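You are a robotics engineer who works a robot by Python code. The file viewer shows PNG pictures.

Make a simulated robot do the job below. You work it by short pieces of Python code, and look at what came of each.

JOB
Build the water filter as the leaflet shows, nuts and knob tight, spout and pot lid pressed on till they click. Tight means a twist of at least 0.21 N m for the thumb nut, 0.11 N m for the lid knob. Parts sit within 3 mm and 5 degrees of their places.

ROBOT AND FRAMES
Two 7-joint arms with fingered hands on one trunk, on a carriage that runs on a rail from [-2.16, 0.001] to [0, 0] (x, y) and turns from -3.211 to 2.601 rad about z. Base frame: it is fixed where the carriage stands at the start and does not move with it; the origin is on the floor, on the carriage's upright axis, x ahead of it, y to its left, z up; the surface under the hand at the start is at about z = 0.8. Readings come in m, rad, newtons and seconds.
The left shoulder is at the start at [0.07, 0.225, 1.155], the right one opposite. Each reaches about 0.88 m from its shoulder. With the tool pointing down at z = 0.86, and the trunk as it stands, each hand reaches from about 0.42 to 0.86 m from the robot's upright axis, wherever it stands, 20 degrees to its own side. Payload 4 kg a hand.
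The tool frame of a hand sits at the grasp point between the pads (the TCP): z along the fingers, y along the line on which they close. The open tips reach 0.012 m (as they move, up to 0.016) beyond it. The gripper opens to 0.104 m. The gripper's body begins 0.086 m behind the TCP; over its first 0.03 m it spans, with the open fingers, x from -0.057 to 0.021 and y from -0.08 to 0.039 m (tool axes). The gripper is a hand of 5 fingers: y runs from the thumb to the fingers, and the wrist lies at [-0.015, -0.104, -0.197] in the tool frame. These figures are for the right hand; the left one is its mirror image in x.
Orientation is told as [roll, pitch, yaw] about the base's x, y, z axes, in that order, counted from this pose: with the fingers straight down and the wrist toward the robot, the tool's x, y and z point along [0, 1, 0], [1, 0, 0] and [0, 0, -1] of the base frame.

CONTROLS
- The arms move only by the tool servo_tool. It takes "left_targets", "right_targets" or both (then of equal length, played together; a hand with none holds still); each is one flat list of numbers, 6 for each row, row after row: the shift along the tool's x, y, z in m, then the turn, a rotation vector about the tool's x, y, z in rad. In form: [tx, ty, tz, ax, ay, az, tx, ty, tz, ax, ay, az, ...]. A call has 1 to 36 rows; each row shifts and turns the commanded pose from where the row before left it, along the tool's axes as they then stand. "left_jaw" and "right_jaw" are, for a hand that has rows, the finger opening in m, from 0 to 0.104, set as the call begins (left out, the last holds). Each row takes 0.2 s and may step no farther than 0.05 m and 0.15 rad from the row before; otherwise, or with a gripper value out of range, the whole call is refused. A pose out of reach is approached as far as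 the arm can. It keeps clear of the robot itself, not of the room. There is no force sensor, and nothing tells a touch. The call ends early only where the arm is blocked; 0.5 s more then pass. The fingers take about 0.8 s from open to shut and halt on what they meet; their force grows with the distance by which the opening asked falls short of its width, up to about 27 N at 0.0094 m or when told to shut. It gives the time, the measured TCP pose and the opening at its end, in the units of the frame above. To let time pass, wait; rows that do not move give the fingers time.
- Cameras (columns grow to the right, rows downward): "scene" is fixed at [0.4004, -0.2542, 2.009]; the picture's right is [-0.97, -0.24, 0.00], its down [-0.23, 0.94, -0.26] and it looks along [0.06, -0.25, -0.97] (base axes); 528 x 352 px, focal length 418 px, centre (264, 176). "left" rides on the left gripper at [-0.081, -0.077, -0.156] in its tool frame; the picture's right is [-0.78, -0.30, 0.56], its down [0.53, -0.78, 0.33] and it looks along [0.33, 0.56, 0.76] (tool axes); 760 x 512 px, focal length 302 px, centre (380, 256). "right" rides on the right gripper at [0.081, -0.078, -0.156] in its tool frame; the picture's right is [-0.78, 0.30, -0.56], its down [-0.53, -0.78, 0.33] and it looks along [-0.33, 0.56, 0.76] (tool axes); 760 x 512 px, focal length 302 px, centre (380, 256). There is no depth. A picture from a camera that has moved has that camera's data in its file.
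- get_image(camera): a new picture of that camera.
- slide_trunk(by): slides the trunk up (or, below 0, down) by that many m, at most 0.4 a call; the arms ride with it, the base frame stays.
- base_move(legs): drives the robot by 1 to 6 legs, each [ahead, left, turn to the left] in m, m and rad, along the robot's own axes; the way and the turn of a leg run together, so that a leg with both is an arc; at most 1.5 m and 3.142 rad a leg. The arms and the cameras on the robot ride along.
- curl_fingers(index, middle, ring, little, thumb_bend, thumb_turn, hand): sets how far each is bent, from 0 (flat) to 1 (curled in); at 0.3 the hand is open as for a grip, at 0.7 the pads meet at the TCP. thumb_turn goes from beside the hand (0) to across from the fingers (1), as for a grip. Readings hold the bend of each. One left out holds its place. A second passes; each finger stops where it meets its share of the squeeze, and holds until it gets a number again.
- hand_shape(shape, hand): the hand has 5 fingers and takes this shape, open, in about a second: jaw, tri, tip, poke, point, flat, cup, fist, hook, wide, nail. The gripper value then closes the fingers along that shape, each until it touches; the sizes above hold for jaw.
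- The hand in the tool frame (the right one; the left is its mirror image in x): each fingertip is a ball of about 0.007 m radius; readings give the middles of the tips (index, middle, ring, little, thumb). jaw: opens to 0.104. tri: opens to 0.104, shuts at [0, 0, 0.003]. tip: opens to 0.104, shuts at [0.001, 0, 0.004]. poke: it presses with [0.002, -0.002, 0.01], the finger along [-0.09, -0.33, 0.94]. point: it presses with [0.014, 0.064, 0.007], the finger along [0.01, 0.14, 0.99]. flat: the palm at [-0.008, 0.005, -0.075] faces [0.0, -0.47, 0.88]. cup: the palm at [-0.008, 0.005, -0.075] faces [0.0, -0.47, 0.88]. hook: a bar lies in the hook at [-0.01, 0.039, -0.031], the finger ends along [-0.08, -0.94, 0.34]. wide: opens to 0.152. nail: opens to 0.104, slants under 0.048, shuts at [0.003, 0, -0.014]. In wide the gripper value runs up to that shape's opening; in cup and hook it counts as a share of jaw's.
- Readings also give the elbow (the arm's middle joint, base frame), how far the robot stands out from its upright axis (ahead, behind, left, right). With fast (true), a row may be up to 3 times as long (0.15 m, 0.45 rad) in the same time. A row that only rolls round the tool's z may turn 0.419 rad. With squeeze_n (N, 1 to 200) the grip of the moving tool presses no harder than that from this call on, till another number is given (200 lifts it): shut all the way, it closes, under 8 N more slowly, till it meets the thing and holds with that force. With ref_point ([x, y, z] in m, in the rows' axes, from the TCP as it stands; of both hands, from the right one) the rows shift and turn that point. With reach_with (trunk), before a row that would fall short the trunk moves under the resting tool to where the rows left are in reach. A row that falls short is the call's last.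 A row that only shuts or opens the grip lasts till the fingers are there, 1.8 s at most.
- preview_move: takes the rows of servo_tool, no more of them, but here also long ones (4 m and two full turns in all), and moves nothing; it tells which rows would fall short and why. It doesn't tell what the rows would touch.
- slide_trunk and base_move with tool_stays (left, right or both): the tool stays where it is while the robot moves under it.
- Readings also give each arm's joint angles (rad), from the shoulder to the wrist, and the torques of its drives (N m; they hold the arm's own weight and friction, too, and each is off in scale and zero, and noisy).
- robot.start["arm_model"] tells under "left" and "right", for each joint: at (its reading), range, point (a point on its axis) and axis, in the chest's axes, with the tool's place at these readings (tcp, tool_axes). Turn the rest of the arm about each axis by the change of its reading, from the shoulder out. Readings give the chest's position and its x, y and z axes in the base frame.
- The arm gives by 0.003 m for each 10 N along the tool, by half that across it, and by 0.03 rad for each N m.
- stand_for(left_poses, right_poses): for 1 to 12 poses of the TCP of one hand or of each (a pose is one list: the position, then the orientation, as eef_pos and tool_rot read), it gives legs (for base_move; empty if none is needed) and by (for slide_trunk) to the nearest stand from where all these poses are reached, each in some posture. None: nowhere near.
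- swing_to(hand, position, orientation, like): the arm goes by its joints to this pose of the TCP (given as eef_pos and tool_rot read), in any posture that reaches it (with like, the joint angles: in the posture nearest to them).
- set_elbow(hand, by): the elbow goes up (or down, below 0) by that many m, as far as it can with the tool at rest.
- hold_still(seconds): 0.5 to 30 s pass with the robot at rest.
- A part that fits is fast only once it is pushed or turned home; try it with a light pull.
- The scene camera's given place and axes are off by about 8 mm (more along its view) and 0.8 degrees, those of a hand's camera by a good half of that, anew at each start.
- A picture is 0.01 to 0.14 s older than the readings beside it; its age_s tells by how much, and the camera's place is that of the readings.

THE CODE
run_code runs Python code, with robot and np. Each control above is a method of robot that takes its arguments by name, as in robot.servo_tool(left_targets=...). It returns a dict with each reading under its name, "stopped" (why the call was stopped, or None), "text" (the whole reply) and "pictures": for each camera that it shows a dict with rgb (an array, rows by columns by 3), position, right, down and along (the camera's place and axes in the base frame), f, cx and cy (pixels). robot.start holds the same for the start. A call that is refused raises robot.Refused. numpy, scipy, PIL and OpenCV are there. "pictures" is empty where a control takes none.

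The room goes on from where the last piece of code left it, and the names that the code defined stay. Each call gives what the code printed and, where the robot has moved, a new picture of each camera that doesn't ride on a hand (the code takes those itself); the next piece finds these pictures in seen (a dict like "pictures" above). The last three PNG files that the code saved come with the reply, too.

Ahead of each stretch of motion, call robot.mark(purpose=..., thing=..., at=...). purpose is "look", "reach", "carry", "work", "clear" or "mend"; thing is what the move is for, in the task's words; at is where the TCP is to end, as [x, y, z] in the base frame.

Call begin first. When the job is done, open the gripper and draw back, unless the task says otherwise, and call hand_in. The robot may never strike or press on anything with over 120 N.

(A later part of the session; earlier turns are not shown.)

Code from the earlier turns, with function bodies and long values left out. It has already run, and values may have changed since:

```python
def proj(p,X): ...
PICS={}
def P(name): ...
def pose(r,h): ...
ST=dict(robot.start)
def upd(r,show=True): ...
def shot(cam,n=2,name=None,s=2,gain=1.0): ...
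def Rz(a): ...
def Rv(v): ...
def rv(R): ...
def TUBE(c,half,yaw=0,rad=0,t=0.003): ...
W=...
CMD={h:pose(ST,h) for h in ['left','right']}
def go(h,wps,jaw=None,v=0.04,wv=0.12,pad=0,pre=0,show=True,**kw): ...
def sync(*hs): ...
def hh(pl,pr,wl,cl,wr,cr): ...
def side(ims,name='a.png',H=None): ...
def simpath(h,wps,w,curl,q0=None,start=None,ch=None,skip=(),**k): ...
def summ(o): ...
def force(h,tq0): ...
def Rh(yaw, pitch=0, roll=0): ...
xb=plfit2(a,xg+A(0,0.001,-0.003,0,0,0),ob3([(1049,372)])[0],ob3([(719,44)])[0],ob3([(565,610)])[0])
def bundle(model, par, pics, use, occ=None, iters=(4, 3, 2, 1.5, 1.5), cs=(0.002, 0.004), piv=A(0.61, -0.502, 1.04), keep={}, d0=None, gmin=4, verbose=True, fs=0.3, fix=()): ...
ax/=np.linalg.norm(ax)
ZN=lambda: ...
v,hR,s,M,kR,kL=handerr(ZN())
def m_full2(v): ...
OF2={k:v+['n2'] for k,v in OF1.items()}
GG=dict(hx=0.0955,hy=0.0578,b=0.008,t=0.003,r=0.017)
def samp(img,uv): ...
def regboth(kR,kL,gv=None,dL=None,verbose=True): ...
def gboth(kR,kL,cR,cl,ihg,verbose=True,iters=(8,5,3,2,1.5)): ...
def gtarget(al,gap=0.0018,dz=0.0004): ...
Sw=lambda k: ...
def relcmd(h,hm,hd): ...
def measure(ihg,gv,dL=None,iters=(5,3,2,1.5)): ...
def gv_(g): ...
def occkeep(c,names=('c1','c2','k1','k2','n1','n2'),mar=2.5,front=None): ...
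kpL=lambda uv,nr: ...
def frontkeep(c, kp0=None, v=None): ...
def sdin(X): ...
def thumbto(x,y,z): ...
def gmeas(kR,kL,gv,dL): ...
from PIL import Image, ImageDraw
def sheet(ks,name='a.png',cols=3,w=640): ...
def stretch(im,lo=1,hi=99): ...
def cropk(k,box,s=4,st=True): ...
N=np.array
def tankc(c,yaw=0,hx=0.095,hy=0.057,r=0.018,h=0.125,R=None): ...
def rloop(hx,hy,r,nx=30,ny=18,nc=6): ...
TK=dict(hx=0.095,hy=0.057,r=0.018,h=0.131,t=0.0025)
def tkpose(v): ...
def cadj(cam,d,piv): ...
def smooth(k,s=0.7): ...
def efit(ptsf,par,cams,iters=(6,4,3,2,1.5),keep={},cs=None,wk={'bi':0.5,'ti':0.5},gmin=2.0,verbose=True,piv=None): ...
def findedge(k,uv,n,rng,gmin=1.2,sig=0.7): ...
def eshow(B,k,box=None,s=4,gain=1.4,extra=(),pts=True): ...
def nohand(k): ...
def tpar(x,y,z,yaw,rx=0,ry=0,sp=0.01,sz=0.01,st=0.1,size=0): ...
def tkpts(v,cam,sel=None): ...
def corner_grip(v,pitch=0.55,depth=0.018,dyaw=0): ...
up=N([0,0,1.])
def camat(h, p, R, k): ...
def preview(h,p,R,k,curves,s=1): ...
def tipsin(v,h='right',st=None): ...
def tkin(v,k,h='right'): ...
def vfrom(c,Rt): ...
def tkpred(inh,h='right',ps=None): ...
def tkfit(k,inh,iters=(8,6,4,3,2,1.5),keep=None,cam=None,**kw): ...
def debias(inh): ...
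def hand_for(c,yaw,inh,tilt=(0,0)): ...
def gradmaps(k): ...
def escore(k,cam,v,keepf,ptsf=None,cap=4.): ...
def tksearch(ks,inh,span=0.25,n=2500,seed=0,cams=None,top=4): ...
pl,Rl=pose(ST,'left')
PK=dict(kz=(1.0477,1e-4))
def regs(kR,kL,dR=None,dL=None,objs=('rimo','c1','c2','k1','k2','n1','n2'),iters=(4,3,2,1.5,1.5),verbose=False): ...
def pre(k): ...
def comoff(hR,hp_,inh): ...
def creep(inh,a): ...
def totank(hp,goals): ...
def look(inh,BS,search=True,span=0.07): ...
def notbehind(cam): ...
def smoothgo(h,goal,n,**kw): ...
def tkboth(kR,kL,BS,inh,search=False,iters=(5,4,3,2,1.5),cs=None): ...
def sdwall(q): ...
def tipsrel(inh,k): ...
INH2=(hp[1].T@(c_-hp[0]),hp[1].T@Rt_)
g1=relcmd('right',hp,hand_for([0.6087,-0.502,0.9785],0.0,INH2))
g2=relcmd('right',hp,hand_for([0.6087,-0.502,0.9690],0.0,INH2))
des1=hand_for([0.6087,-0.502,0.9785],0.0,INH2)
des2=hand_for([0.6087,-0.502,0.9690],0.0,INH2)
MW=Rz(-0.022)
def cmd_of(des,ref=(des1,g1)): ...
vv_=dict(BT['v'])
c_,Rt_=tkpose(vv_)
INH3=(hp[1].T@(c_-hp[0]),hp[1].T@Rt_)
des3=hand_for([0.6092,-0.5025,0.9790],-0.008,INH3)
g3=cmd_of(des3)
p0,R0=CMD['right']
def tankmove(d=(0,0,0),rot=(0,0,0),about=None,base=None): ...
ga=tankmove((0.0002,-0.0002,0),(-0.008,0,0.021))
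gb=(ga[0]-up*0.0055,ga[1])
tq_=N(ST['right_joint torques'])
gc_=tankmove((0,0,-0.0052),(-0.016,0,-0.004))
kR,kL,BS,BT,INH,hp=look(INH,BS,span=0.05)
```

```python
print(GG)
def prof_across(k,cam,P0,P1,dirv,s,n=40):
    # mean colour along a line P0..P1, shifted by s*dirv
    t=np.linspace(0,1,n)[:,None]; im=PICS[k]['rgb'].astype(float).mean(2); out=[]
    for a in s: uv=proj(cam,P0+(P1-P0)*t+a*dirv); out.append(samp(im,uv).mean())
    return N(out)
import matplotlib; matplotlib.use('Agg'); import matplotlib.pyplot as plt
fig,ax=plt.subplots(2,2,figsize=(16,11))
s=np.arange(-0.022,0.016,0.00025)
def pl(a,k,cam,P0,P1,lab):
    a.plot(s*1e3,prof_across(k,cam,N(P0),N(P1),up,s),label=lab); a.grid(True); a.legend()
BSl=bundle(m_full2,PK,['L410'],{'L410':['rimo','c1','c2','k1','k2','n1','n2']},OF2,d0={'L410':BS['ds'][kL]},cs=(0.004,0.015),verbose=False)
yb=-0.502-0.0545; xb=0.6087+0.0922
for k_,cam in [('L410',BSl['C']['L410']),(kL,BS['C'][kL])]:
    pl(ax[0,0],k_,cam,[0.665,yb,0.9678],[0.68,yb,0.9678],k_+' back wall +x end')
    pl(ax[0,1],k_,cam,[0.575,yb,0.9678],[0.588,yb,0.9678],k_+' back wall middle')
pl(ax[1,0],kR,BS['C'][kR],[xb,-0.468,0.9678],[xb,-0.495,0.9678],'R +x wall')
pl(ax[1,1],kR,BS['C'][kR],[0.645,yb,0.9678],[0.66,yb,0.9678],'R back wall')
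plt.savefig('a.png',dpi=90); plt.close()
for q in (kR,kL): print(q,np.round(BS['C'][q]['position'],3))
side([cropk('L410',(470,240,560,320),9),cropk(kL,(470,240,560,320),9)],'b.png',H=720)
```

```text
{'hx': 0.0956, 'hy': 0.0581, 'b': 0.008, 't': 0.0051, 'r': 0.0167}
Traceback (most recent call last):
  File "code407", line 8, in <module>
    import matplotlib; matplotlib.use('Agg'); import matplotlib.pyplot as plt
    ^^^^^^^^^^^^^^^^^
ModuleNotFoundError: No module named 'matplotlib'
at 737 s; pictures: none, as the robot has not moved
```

```python
def plot(series,x,title='',W_=800,H_=450):
    im=Image.new('RGB',(W_,H_),'white'); d=ImageDraw.Draw(im); lo=min(y.min() for y,_ in series); hi=max(y.max() for y,_ in series)
    fx=lambda a:40+(a-x[0])/(x[-1]-x[0])*(W_-60); fy=lambda a:H_-30-(a-lo)/(hi-lo)*(H_-60)
    for a in np.arange(np.ceil(x[0]/2)*2,x[-1],2): d.line([fx(a),20,fx(a),H_-30],fill=(220,220,220)); d.text((fx(a)-6,H_-25),f'{a:.0f}',fill='black')
    for i,((y,lab),col) in enumerate(zip(series,['red','blue','green','black'])):
        d.line([(fx(a),fy(b)) for a,b in zip(x,y)],fill=col,width=2); d.text((50,22+12*i),lab,fill=col)
    d.text((50,4),title,fill='black'); return im
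s=np.arange(-0.022,0.016,0.00025)
BSl=bundle(m_full2,PK,['L410'],{'L410':['rimo','c1','c2','k1','k2','n1','n2']},OF2,d0={'L410':BS['ds'][kL]},cs=(0.004,0.015),verbose=False)
yb=-0.502-0.0545; xb=0.6087+0.0922
LL=[('L410',BSl['C']['L410']),(kL,BS['C'][kL])]
pa=lambda k_,cam,a,b:(prof_across(k_,cam,N(a),N(b),up,s),k_)
ims=[plot([pa(k_,c_,[0.665,yb,0.9678],[0.68,yb,0.9678]) for k_,c_ in LL],s*1e3,'back wall +x end'),
     plot([pa(k_,c_,[0.575,yb,0.9678],[0.588,yb,0.9678]) for k_,c_ in LL],s*1e3,'back wall mid'),
     plot([pa(kR,BS['C'][kR],[xb,-0.468,0.9678],[xb,-0.495,0.9678])],s*1e3,'R +x wall'),
     plot([pa(kR,BS['C'][kR],[0.645,yb,0.9678],[0.66,yb,0.9678])],s*1e3,'R back wall')]
S=Image.new('RGB',(1600,900))
for i,im in enumerate(ims): S.paste(im,((i%2)*800,(i//2)*450))
S.save('a.png')
for q in (kR,kL): print(q,np.round(BS['C'][q]['position'],3))
side([cropk('L410',(470,230,570,320),9),cropk(kL,(470,230,570,320),9)],'b.png',H=810)
```

```text
R440 [ 0.453 -0.303  1.192]
L441 [ 0.768 -0.23   1.147]
at 737 s; pictures: a.png, b.png
```

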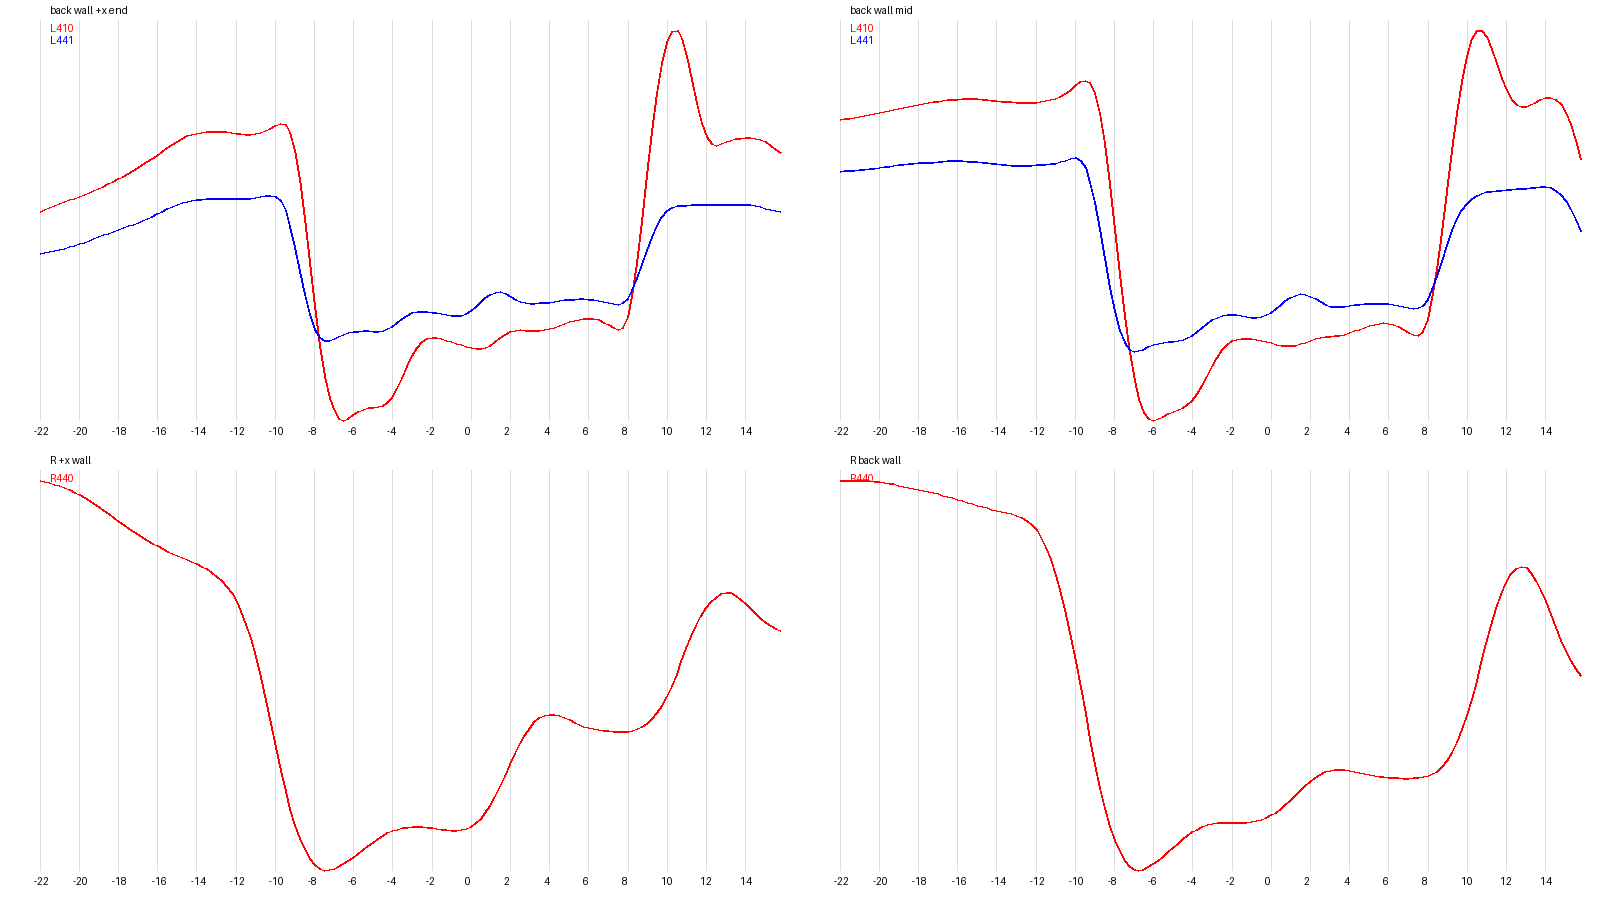

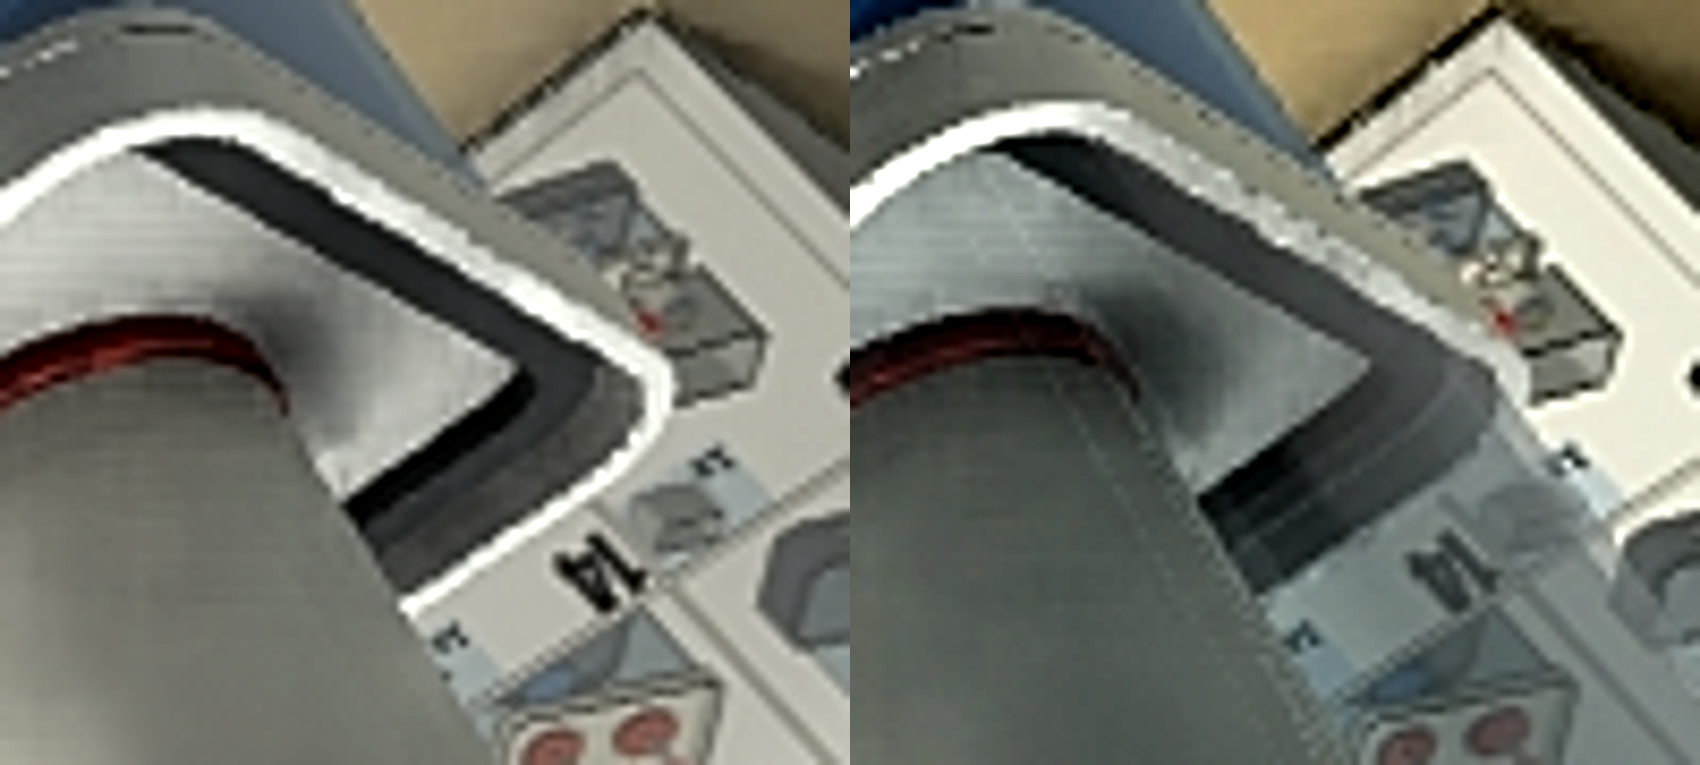

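```python
objsL=['rimo','c1','c2','k1','k2','n1','n2']
dL0=N([1.4,1.4,-0.4,6.,0.3,20.8])*1e-3
init={'L433':(0.6102,-0.503,0.9806,0.005,-0.016,0.012),'L435':(0.6096,-0.5015,0.9772,0.038,-0.022,0.01),'L437':(0.6098,-0.5008,0.9786,-0.025,0.022,0.002),'L439':(0.6105,-0.499,0.972,0.02,0.021,0.003),'L441':(0.6103,-0.5012,0.9703,0.022,-0.005,-0.004)}
for k_,x_ in init.items():
    Bq=bundle(m_full2,PK,[k_],{k_:objsL},OF2,d0={k_:dL0},cs=(0.004,0.0003),verbose=False,iters=(3,2,1.5))
    cam=Bq['C'][k_]; kf_={k_:(lambda X,uv,K,a=nohand(k_),b=notbehind(cam): a(X,uv,K)&b(X,uv,K))}
    Bt=efit(tkpts,tpar(*x_,sp=0.001,sz=0.004,st=0.02),{k_:cam},keep=kf_,iters=(3,2,1.5),verbose=False)
    c,Rt=tkpose(Bt['v']); cor=N([[sx*0.088,sy*0.05,TK['h']] for sx,sy in [(-1,1),(1,1),(1,-1),(-1,-1)]])
    print(k_,np.round(Bq['ds'][k_]*1e3,1),np.round(cam['position'],4),'top z',np.round((cor@Rt.T+c)[:,2],4),{n:round(Bt['v'][n],4) for n in ('x','y','yaw')})
side([cropk(q,(440,225,600,330),5.5) for q in ('L435','L441')],'a.png',H=580)
side([cropk(q,(290,340,420,440),7) for q in ('R434','R440')],'b.png',H=700)
```

```text
L433 [ 2.1  1.6 -2.1  6.1  0.3 20.8] [ 0.7688 -0.2299  1.1462] top z [1.1148 1.1125 1.1142 1.1165] {'x': np.float64(0.6102), 'y': np.float64(-0.503), 'yaw': np.float64(0.0029)}
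L435 [ 0.9  2.1 -0.3  6.   0.3 20.9] [ 0.7677 -0.2292  1.1476] top z [1.1102 1.1081 1.1102 1.1124] {'x': np.float64(0.6096), 'y': np.float64(-0.5013), 'yaw': np.float64(0.0413)}
L437 [ 1.4  1.4 -0.4  6.   0.4 20.7] [ 0.7683 -0.2299  1.1468] top z [1.1131 1.113  1.1108 1.1108] {'x': np.float64(0.6098), 'y': np.float64(-0.5007), 'yaw': np.float64(-0.0226)}
L439 [ 1.5  1.4 -0.4  6.   0.4 20.8] [ 0.7683 -0.2299  1.1469] top z [1.1063 1.1068 1.1057 1.1053] {'x': np.float64(0.6111), 'y': np.float64(-0.4992), 'yaw': np.float64(0.0237)}
L441 [ 1.4  1.4 -0.4  6.   0.2 20.8] [ 0.768  -0.2297  1.1471] top z [1.103  1.1037 1.1041 1.1034] {'x': np.float64(0.6106), 'y': np.float64(-0.501), 'yaw': np.float64(0.019)}
at 737 s; pictures: a.png, b.png
```

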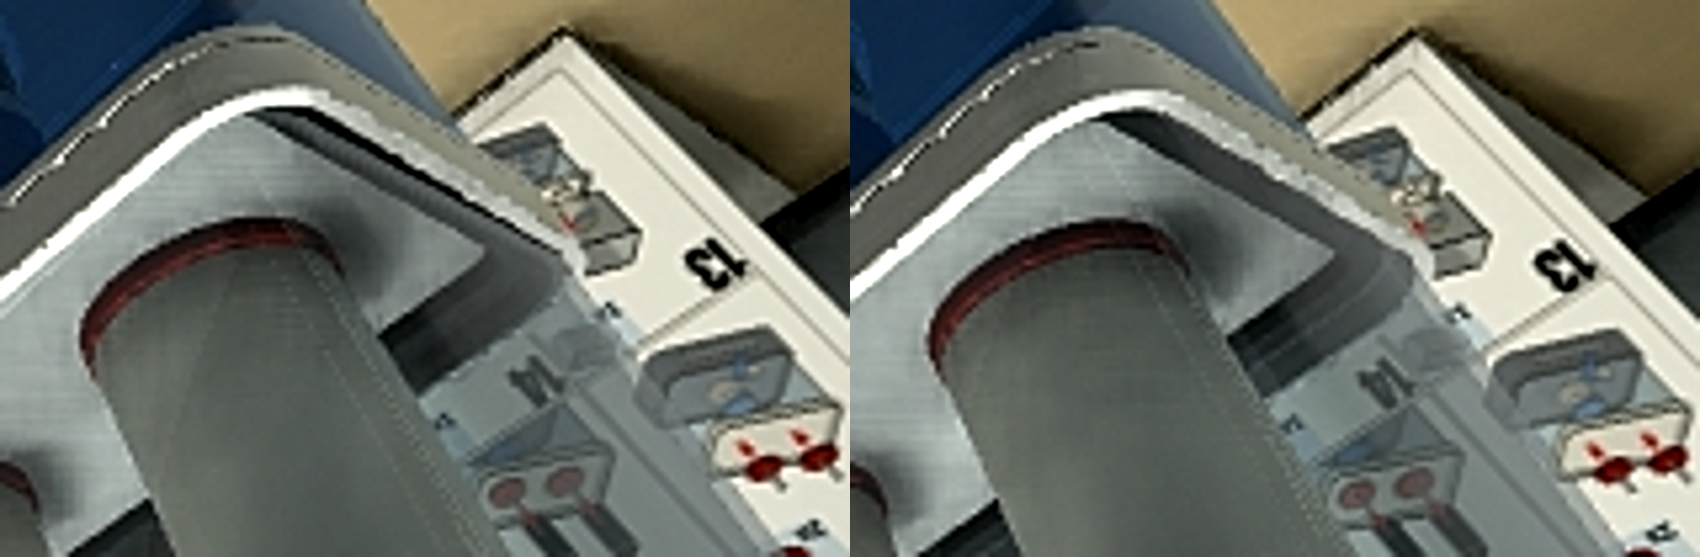

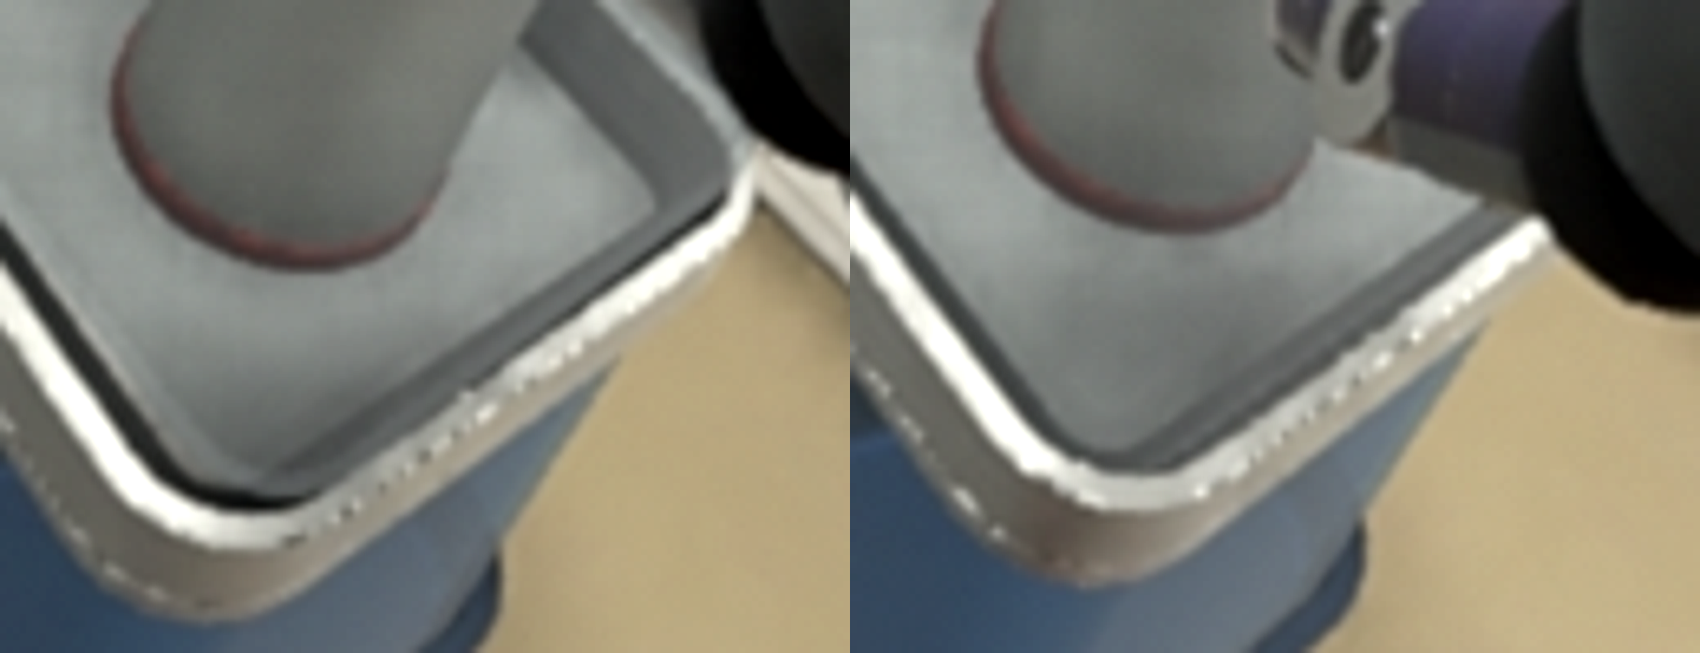

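```python
W['utank']=TUBE(N([0.6087,-0.502,0.968+0.0675]),N([0.095,0.0573,0.0675]),-0.01,0.015)
cropk('R409',(0,230,290,512),5,st=False).save('a.png')
side([cropk('L31',(330,170,510,350),5,st=False),cropk('L408',(220,385,360,480),8,st=False)],'b.png',H=800)
side([cropk('R368',(180,310,330,512),5,st=False),cropk('S431',(340,115,445,190),10,st=False)],'c.png',H=800)
```

```text
at 737 s; pictures: a.png, b.png, c.png
```

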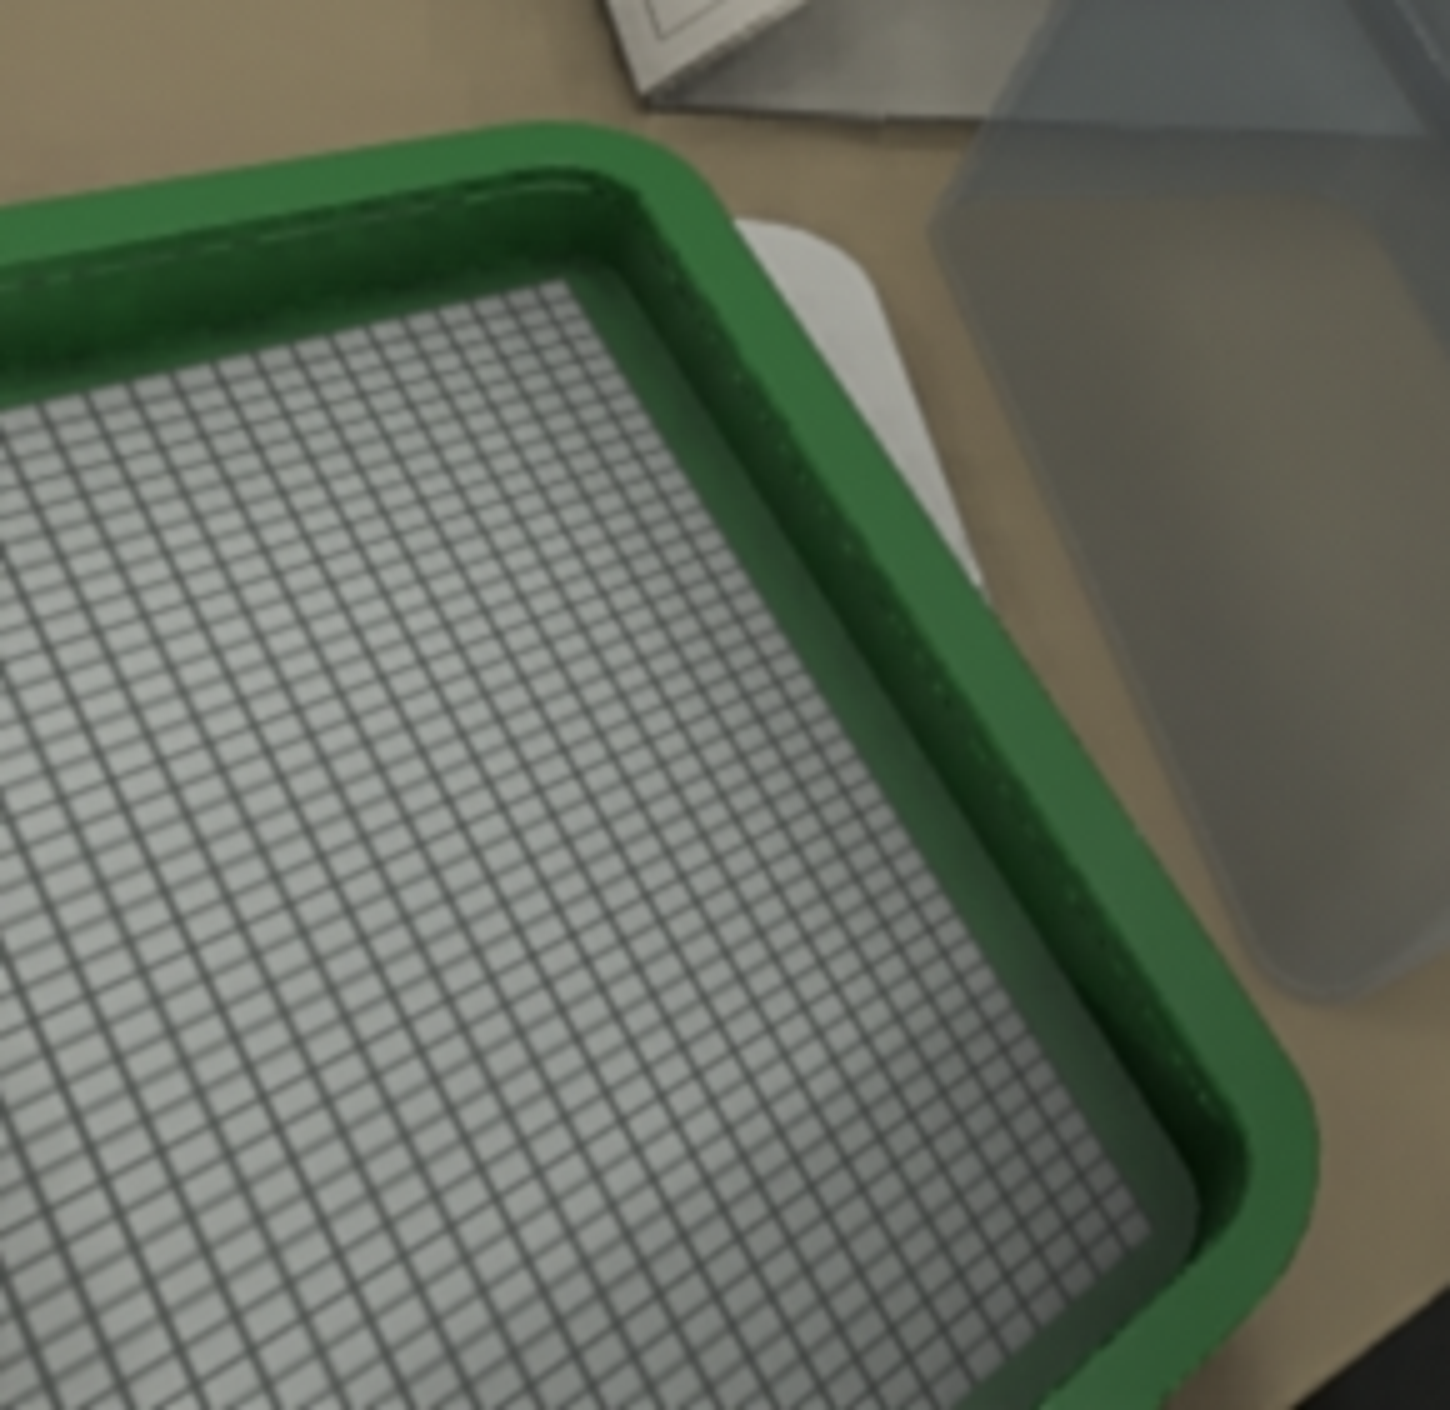

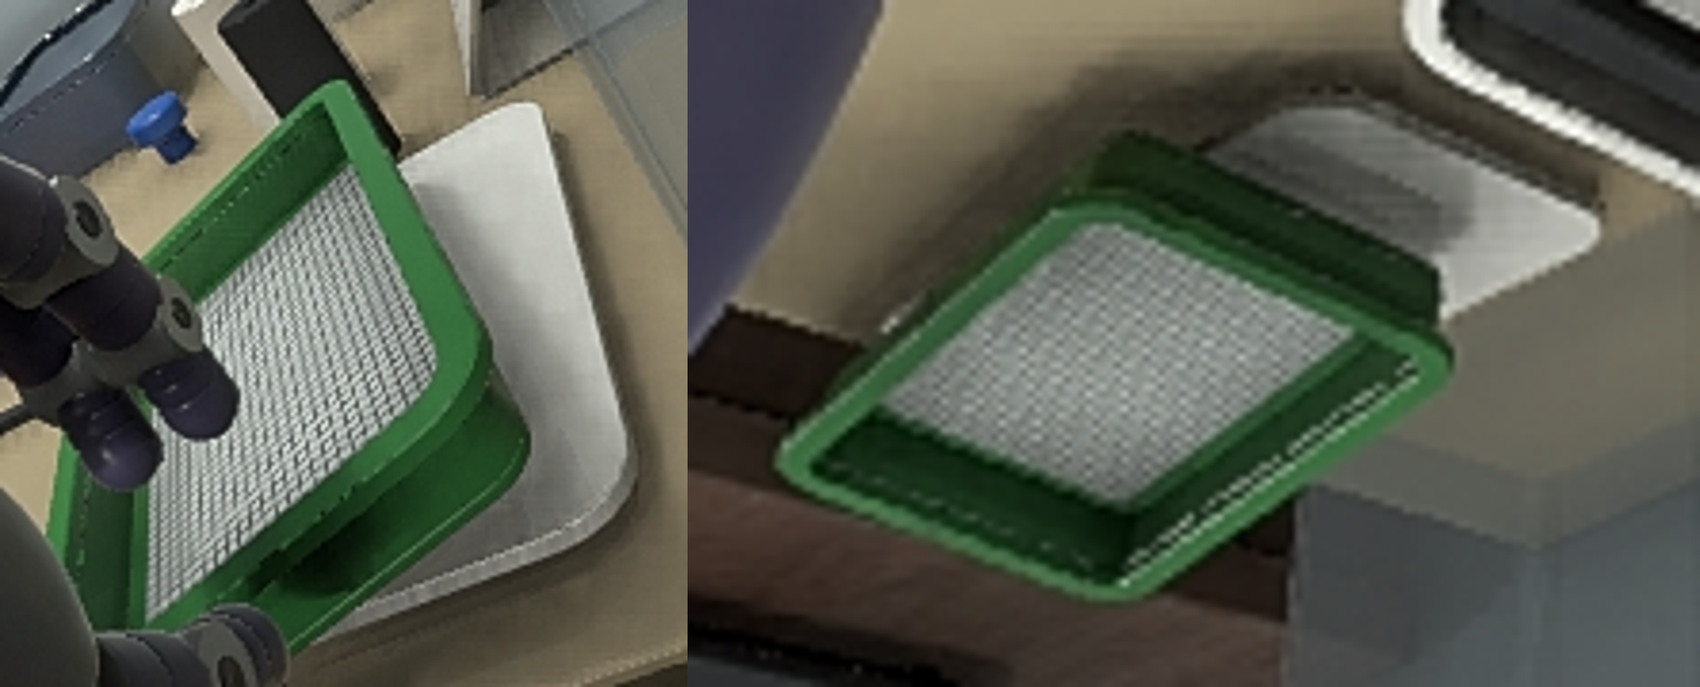

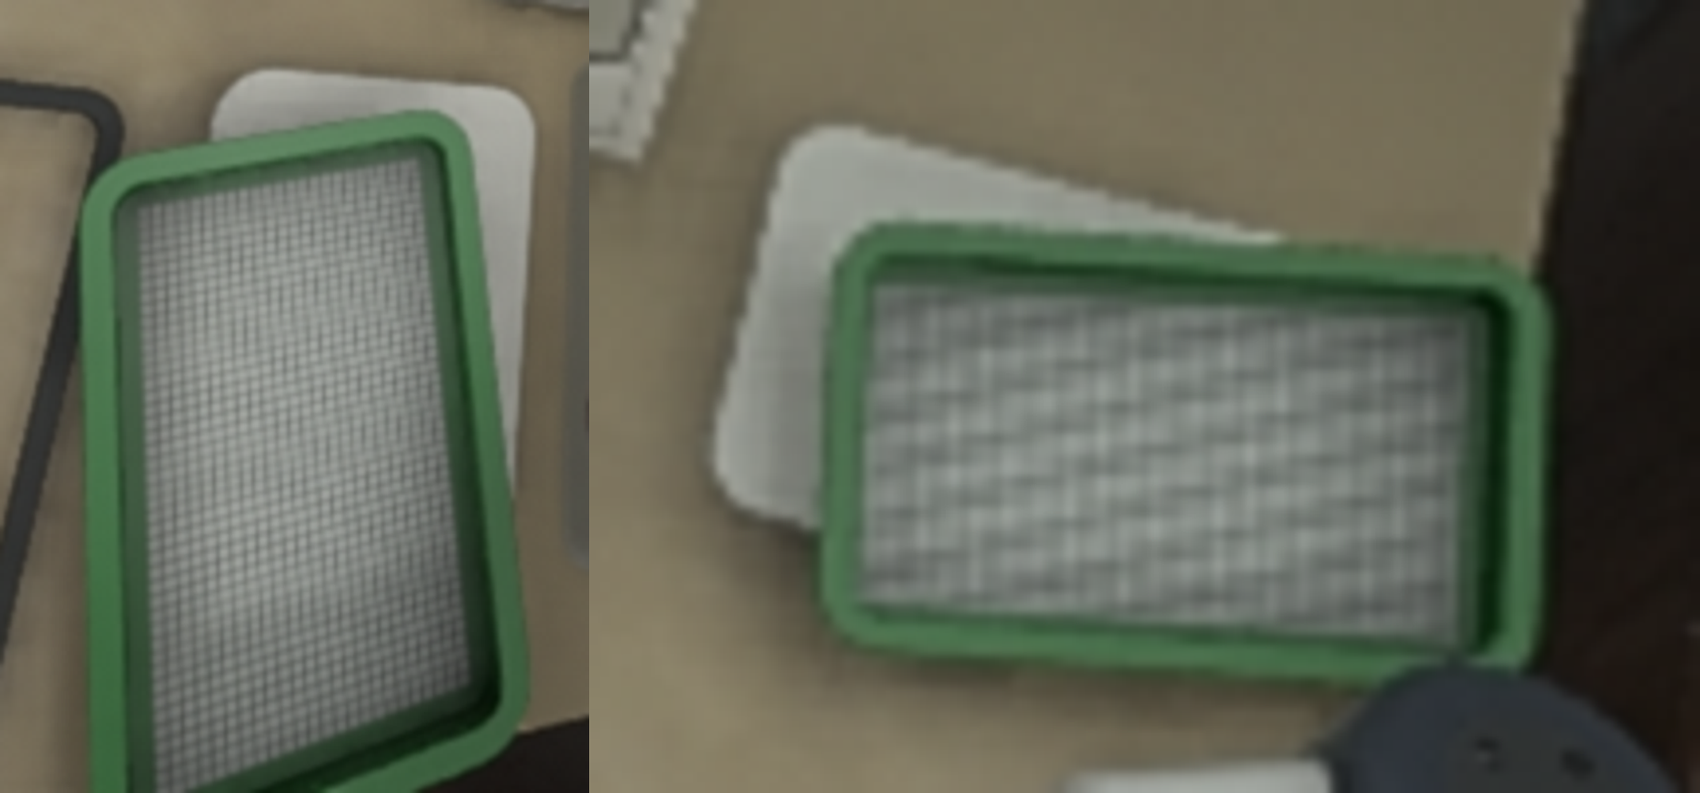

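```python
SK=dict(hx=0.0955,hy=0.0585,r=0.017,tf=0.004,ix=0.087,iy=0.050,ri=0.009,mx=0.082,my=0.045,df=0.021,bx=0.0895,by=0.0525,rb=0.012,H=0.024)
def sdr(q,hx,hy,r):
    d=np.abs(q[...,:2])-N([hx-r,hy-r]); return np.linalg.norm(np.maximum(d,0),axis=-1)+np.minimum(d.max(-1),0)-r
def stpts(v,cam,sel=None):
    c,R=tkpose(v); cp=R.T@(N(cam['position'])-c); X=[];T=[];K=[]; new=sel is None; sel={} if new else sel
    def add(nm,hx,hy,r,z,test,nc=5):
        o,t=rloop(hx,hy,r,26,16,nc); p=np.c_[o,np.full(len(o),z)]; nrm=np.c_[t[:,1],-t[:,0]]
        if new: sel[nm]=test(p,((cp[:2]-o)*nrm).sum(1)/np.linalg.norm(cp-p,axis=1))
        X.append(p); T.append(np.c_[t,np.zeros(len(o))]); K.extend([nm if q else 'x' for q in sel[nm]])
    at=lambda p,z:(p+(cp-p)*((z-p[:,2])/(cp[2]-p[:,2]))[:,None])
    ab=cp[2]>0.004
    add('fo',v['hx'],v['hy'],v['r'],0,lambda p,f_:(f_<0.03)&ab|((f_>0.25)))
    add('fb',v['hx'],v['hy'],v['r'],-v['tf'],lambda p,f_:f_>0.1)
    add('fi',v['ix'],v['iy'],v['ri'],0,lambda p,f_:np.full(len(p),ab))
    add('me',v['mx'],v['my'],0.0003,-v['df'],lambda p,f_:ab&(sdr(at(p,0),v['ix'],v['iy'],v['ri'])<-0.002),nc=1)
    add('bo',v['bx'],v['by'],v['rb'],-v['H'],lambda p,f_:(f_>0.1)&((sdr(at(p,-v['tf']),v['hx'],v['hy'],v['r'])>0.002)|(cp[2]<-v['tf'])))
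    return np.vstack(X)@R.T+c,np.vstack(T)@R.T,N(K),sel
def spar(v,sp=0.01,st=0.1,size=0):
    p={n:(v[n],sp) for n in 'xyz'}; p.update({n:(v[n],st) for n in ('yaw','rx','ry')})
    for n in SK: p[n]=(SK[n],size)
    return p
def gsearch(ptsf,v0,cams,span=(0.01,0.01,0.01,0.1,0.15,0.15),n=1500,seed=0,kf=None,cap=12.):
    rng=np.random.default_rng(seed); nm=['x','y','z','yaw','rx','ry']; span=N(span); kf=kf or {k:nohand(k) for k in cams}
    def vv(x): v=dict(v0); v.update({a:v0[a]+b for a,b in zip(nm,x)}); return v
    sc=lambda x: sum(escore(k,cams[k],vv(x),kf[k],ptsf,cap) for k in cams)
    X=rng.uniform(-1,1,(n,6))*span; X[0]=0; s=N([sc(x) for x in X]); out=[]
    for i in np.argsort(-s)[:8]:
        x,b=X[i],s[i]
        for sg in (0.15,0.07,0.03):
            for _ in range(70):
                y=x+rng.normal(0,sg,6)*span; t=sc(y)
                if t>b: x,b=y,t
        out.append((b,x))
    out.sort(key=lambda a:-a[0]); print([round(b) for b,_ in out[:4]],np.round(out[0][1],4)); return vv(out[0][1])
v0=dict(x=0.128,y=-0.68,z=0.843,yaw=0.21,rx=-0.08,ry=-0.08,**SK)
v1=gsearch(stpts,v0,{k_:P(k_) for k_ in ['R368','S431','L31']},n=1000)
kss=['R409','R368','S431','L31','L408','R180']
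BST=efit(stpts,spar(v1,size=0.002),{k_:P(k_) for k_ in kss},keep={k_:nohand(k_) for k_ in kss},cs={k_:(0.001,0.003) for k_ in kss},iters=(6,4,3,2,1.5),gmin=4,wk={})
side([eshow(BST,'R409',s=3),eshow(BST,'L31',s=5),eshow(BST,'R368',s=4)],'a.png',H=750)
```

```text
[7005, 6998, 6966, 6163] [ 0.0003 -0.004   0.0017 -0.0287 -0.07    0.0718]
x=0.1266(0.5) y=-0.6831(0.5) z=0.8455(0.7) yaw=0.1834(1.7) rx=-0.1657(2.8) ry=-0.0003(2.6) hx=0.0969(0.2) hy=0.0594(0.1) r=0.0184(0.4) tf=0.0043(0.2) ix=0.0879(0.2) iy=0.0508(0.1) ri=0.0097(0.4) mx=0.0817(0.2) my=0.0442(0.1) df=0.0201(0.2) bx=0.0897(1.6) by=0.0523(0.4) rb=0.0118(1.0) H=0.0243(1.2)
{'R409': (138, 0.11), 'R368': (254, 0.17), 'S431': (247, 0.25), 'L31': (164, 0.11), 'L408': (0, None), 'R180': (101, 0.16)}
R409 [-0.0002  0.0008  0.0001 -0.0003  0.0002  0.001 ]
R368 [-0.0017 -0.0003 -0.0001  0.0003 -0.0008  0.0008]
S431 [ 0.0014 -0.     -0.0002 -0.0001 -0.0001 -0.0008]
L31 [-0.0001  0.001  -0.0001  0.0005  0.0003 -0.0009]
L408 [ 0.  0.  0.  0. -0. -0.]
R180 [ 0.0005 -0.0015  0.0003 -0.0004  0.0004 -0.0001]
at 737 s; pictures: a.png
```

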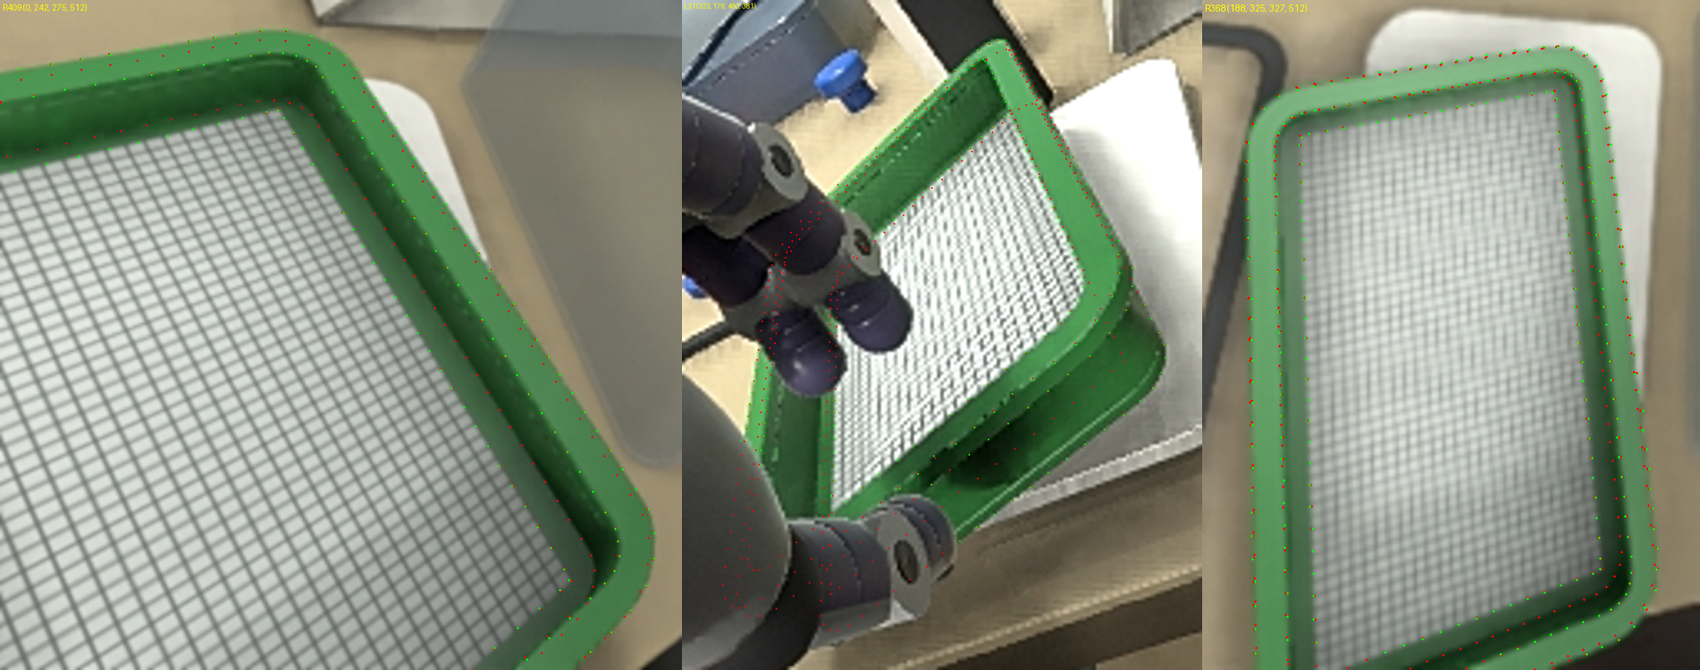

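```python
SK.update({n:BST['v'][n] for n in SK}); SV=dict(BST['v'])
def st_grip(v,depth=0.0205):
    c,R=tkpose(v); return c+R@N([0,0,-depth]), R@Rh(0,0)
ps_,Rs_=st_grip(SV); print(ps_,np.round(Rs_,3))
sync('right'); p0,R0=CMD['right']
b_in=N([0.707,-0.707,0])
w1=[(p0+b_in*0.002+up*0.004,R0,0.004),(p0+b_in*0.002+up*0.03,R0,0.016),(p0+N([-0.03,0.0,0.055]),R0,0.03),
    (N([0.38,-0.50,1.12]),Rh(-0.45,0.38,0),0.045),(N([0.20,-0.63,0.99]),Rs_@Rv(N([0,0,0.15])),0.045),(ps_-Rs_[:,2]*0.075,Rs_,0.03)]
o=simpath('right',w1,0.034,2); summ(o)
print([(np.round(e[0],3).tolist(),e[5]) for e in o[:7]])
qq=o[-1][2]
o2=simpath('right',[(ps_,Rs_)],0.14,0,q0=qq,start=(w1[-1][0],Rs_),skip=('strainer',)); summ(o2)
pe,Re=N([0.6087,-0.502,1.1035+0.0043-0.0205]),Rh(-0.01,0)
o3=simpath('right',[(ps_+up*0.03,Rs_),(N([0.16,-0.66,0.95]),Rh(0.15,0)),(N([0.36,-0.57,1.13]),Rh(0.05,0)),(pe+up*0.05,Re),(pe,Re)],0.148,0,q0=o2[-1][2],start=(ps_,Rs_),skip=('strainer','utank')); summ(o3)
print(np.round([e[2] for e in o3[::3]],2))
pl,Rl=pose(ST,'left'); print(hh((pl,Rl),(pe,Re),0.017,2,0.148,0))
```

```text
[ 0.1272 -0.6864  0.8253] [[-0.18   0.983  0.03 ]
 [ 0.97   0.182 -0.162]
 [-0.165  0.    -0.986]]
n 22 min clear (3, 'middle', 'utank') maxerr 0.0 max dq 0.23 q4max 2.1 end q [ 0.72  1.81 -1.01  1.76  2.15 -0.72 -1.01] el [-0.24 -0.51  1.19] min el z 1.027
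[([0.521, -0.446, 1.086], (3, 'middle', 'utank')), ([0.521, -0.446, 1.088], (4, 'middle', 'utank')), ([0.521, -0.446, 1.101], (5, 'middle', 'utank')), ([0.521, -0.446, 1.114], (12, 'thumb', 'utank')), ([0.506, -0.446, 1.126], (23, 'middle', 'utank')), ([0.49, -0.445, 1.139], (39, 'middle', 'utank')), ([0.468, -0.456, 1.135], (42, 'index', 'utank'))]
n 2 min clear (13, 'index', 'lid') maxerr 0.0 max dq 0.07 q4max 1.72 end q [ 0.69  1.7  -1.12  1.66  2.18 -0.6  -1.14] el [-0.22 -0.52  1.16] min el z 1.157
n 21 min clear (32, 'index', 'nutB') maxerr 0.0 max dq 0.33 q4max 1.7 end q [ 1.63  0.22 -0.93  0.63  1.16 -1.35 -0.17] el [ 0.22 -0.44  1.16] min el z 1.091
[[ 0.71  1.73 -1.08  1.69  2.16 -0.66 -1.09]
 [ 0.78  1.67 -0.81  1.67  2.07 -1.03 -0.75]
 [ 0.95  1.4  -0.61  1.7   1.75 -1.32 -0.37]
 [ 1.24  1.09 -0.64  1.62  1.53 -1.57 -0.14]
 [ 1.47  0.83 -0.76  1.43  1.38 -1.64 -0.04]
 [ 1.58  0.54 -0.86  1.11  1.25 -1.56 -0.05]
 [ 1.76  0.14 -0.92  0.43  1.18 -1.38 -0.25]]
[(141, 'thumb', 'index'), (152, 'index', 'index'), (157, 'thumb', 'middle'), (160, 'middle', 'index')]
at 737 s; pictures: none, as the robot has not moved
```

```python
r=go('right',[(p0+b_in*0.0015+up*0.003,R0,0.004)],jaw=0.034,pad=0,show=False)
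upd(robot.slide_trunk(by=0.07),False); sync('left','right'); print(ST['chest position'],CMD['right'][0],CMD['left'][0])
robot.mark(purpose='reach',thing='strainer',at=[round(float(x),3) for x in ps_])
w1=[(N([0.38,-0.50,1.12]),Rh(-0.45,0.38,0),0.045),(N([0.20,-0.63,0.99]),Rs_@Rv(N([0,0,0.15])),0.045),(ps_-Rs_[:,2]*0.075,Rs_,0.03)]
o=simpath('right',w1,0.034,2); summ(o)
if min(e[5][0] for e in o)>20 and max(e[3] for e in o)<0.002:
    r=go('right',w1,pad=0)
    upd(robot.hand_shape(shape='wide',hand='right'),False)
    print(ST['right_gripper_width'],np.round(N(ST['right_fingertips']).reshape(5,3),4))
    kR=shot('right',3,name='r.png',s=2); kL=shot('left',3,name='l.png',s=2); kS=shot('scene',3)
```

```text
[-0.0002, -0.0018, 1.2016] [ 0.5221 -0.4485  1.1557] [ 0.6562 -0.3452  1.1083]
n 16 min clear (39, 'index', 'strainer') maxerr 0.0 max dq 0.26 q4max 2.16 end q [ 0.66  1.73 -1.11  1.72  2.18 -0.57 -1.11] el [-0.22 -0.52  1.24] min el z 1.098
right t 742.7 pos [ 0.125  -0.6717  0.8996] err mm [0.1 2.5 0.4] rot err [ 0.002 -0.    -0.004] w 0.0329 
  q [0.66, 1.735, -1.115, 1.724, 2.183, -0.565, -1.114] el [-0.2251, -0.5184, 1.2358] chest z 1.2019 
  tq [5.2, 13.1, 6.43, 0.37, 0.27, 0.57, 0.08]
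0.1487 [[ 0.0061  0.0807 -0.0128]
 [-0.0114  0.0803 -0.0105]
 [-0.0278  0.0793 -0.0144]
 [-0.0474  0.0687 -0.0293]
 [-0.0015 -0.0828 -0.0136]]
pic R442
pic L443
pic S444
at 744 s; pictures: scene, r.png, l.png
```

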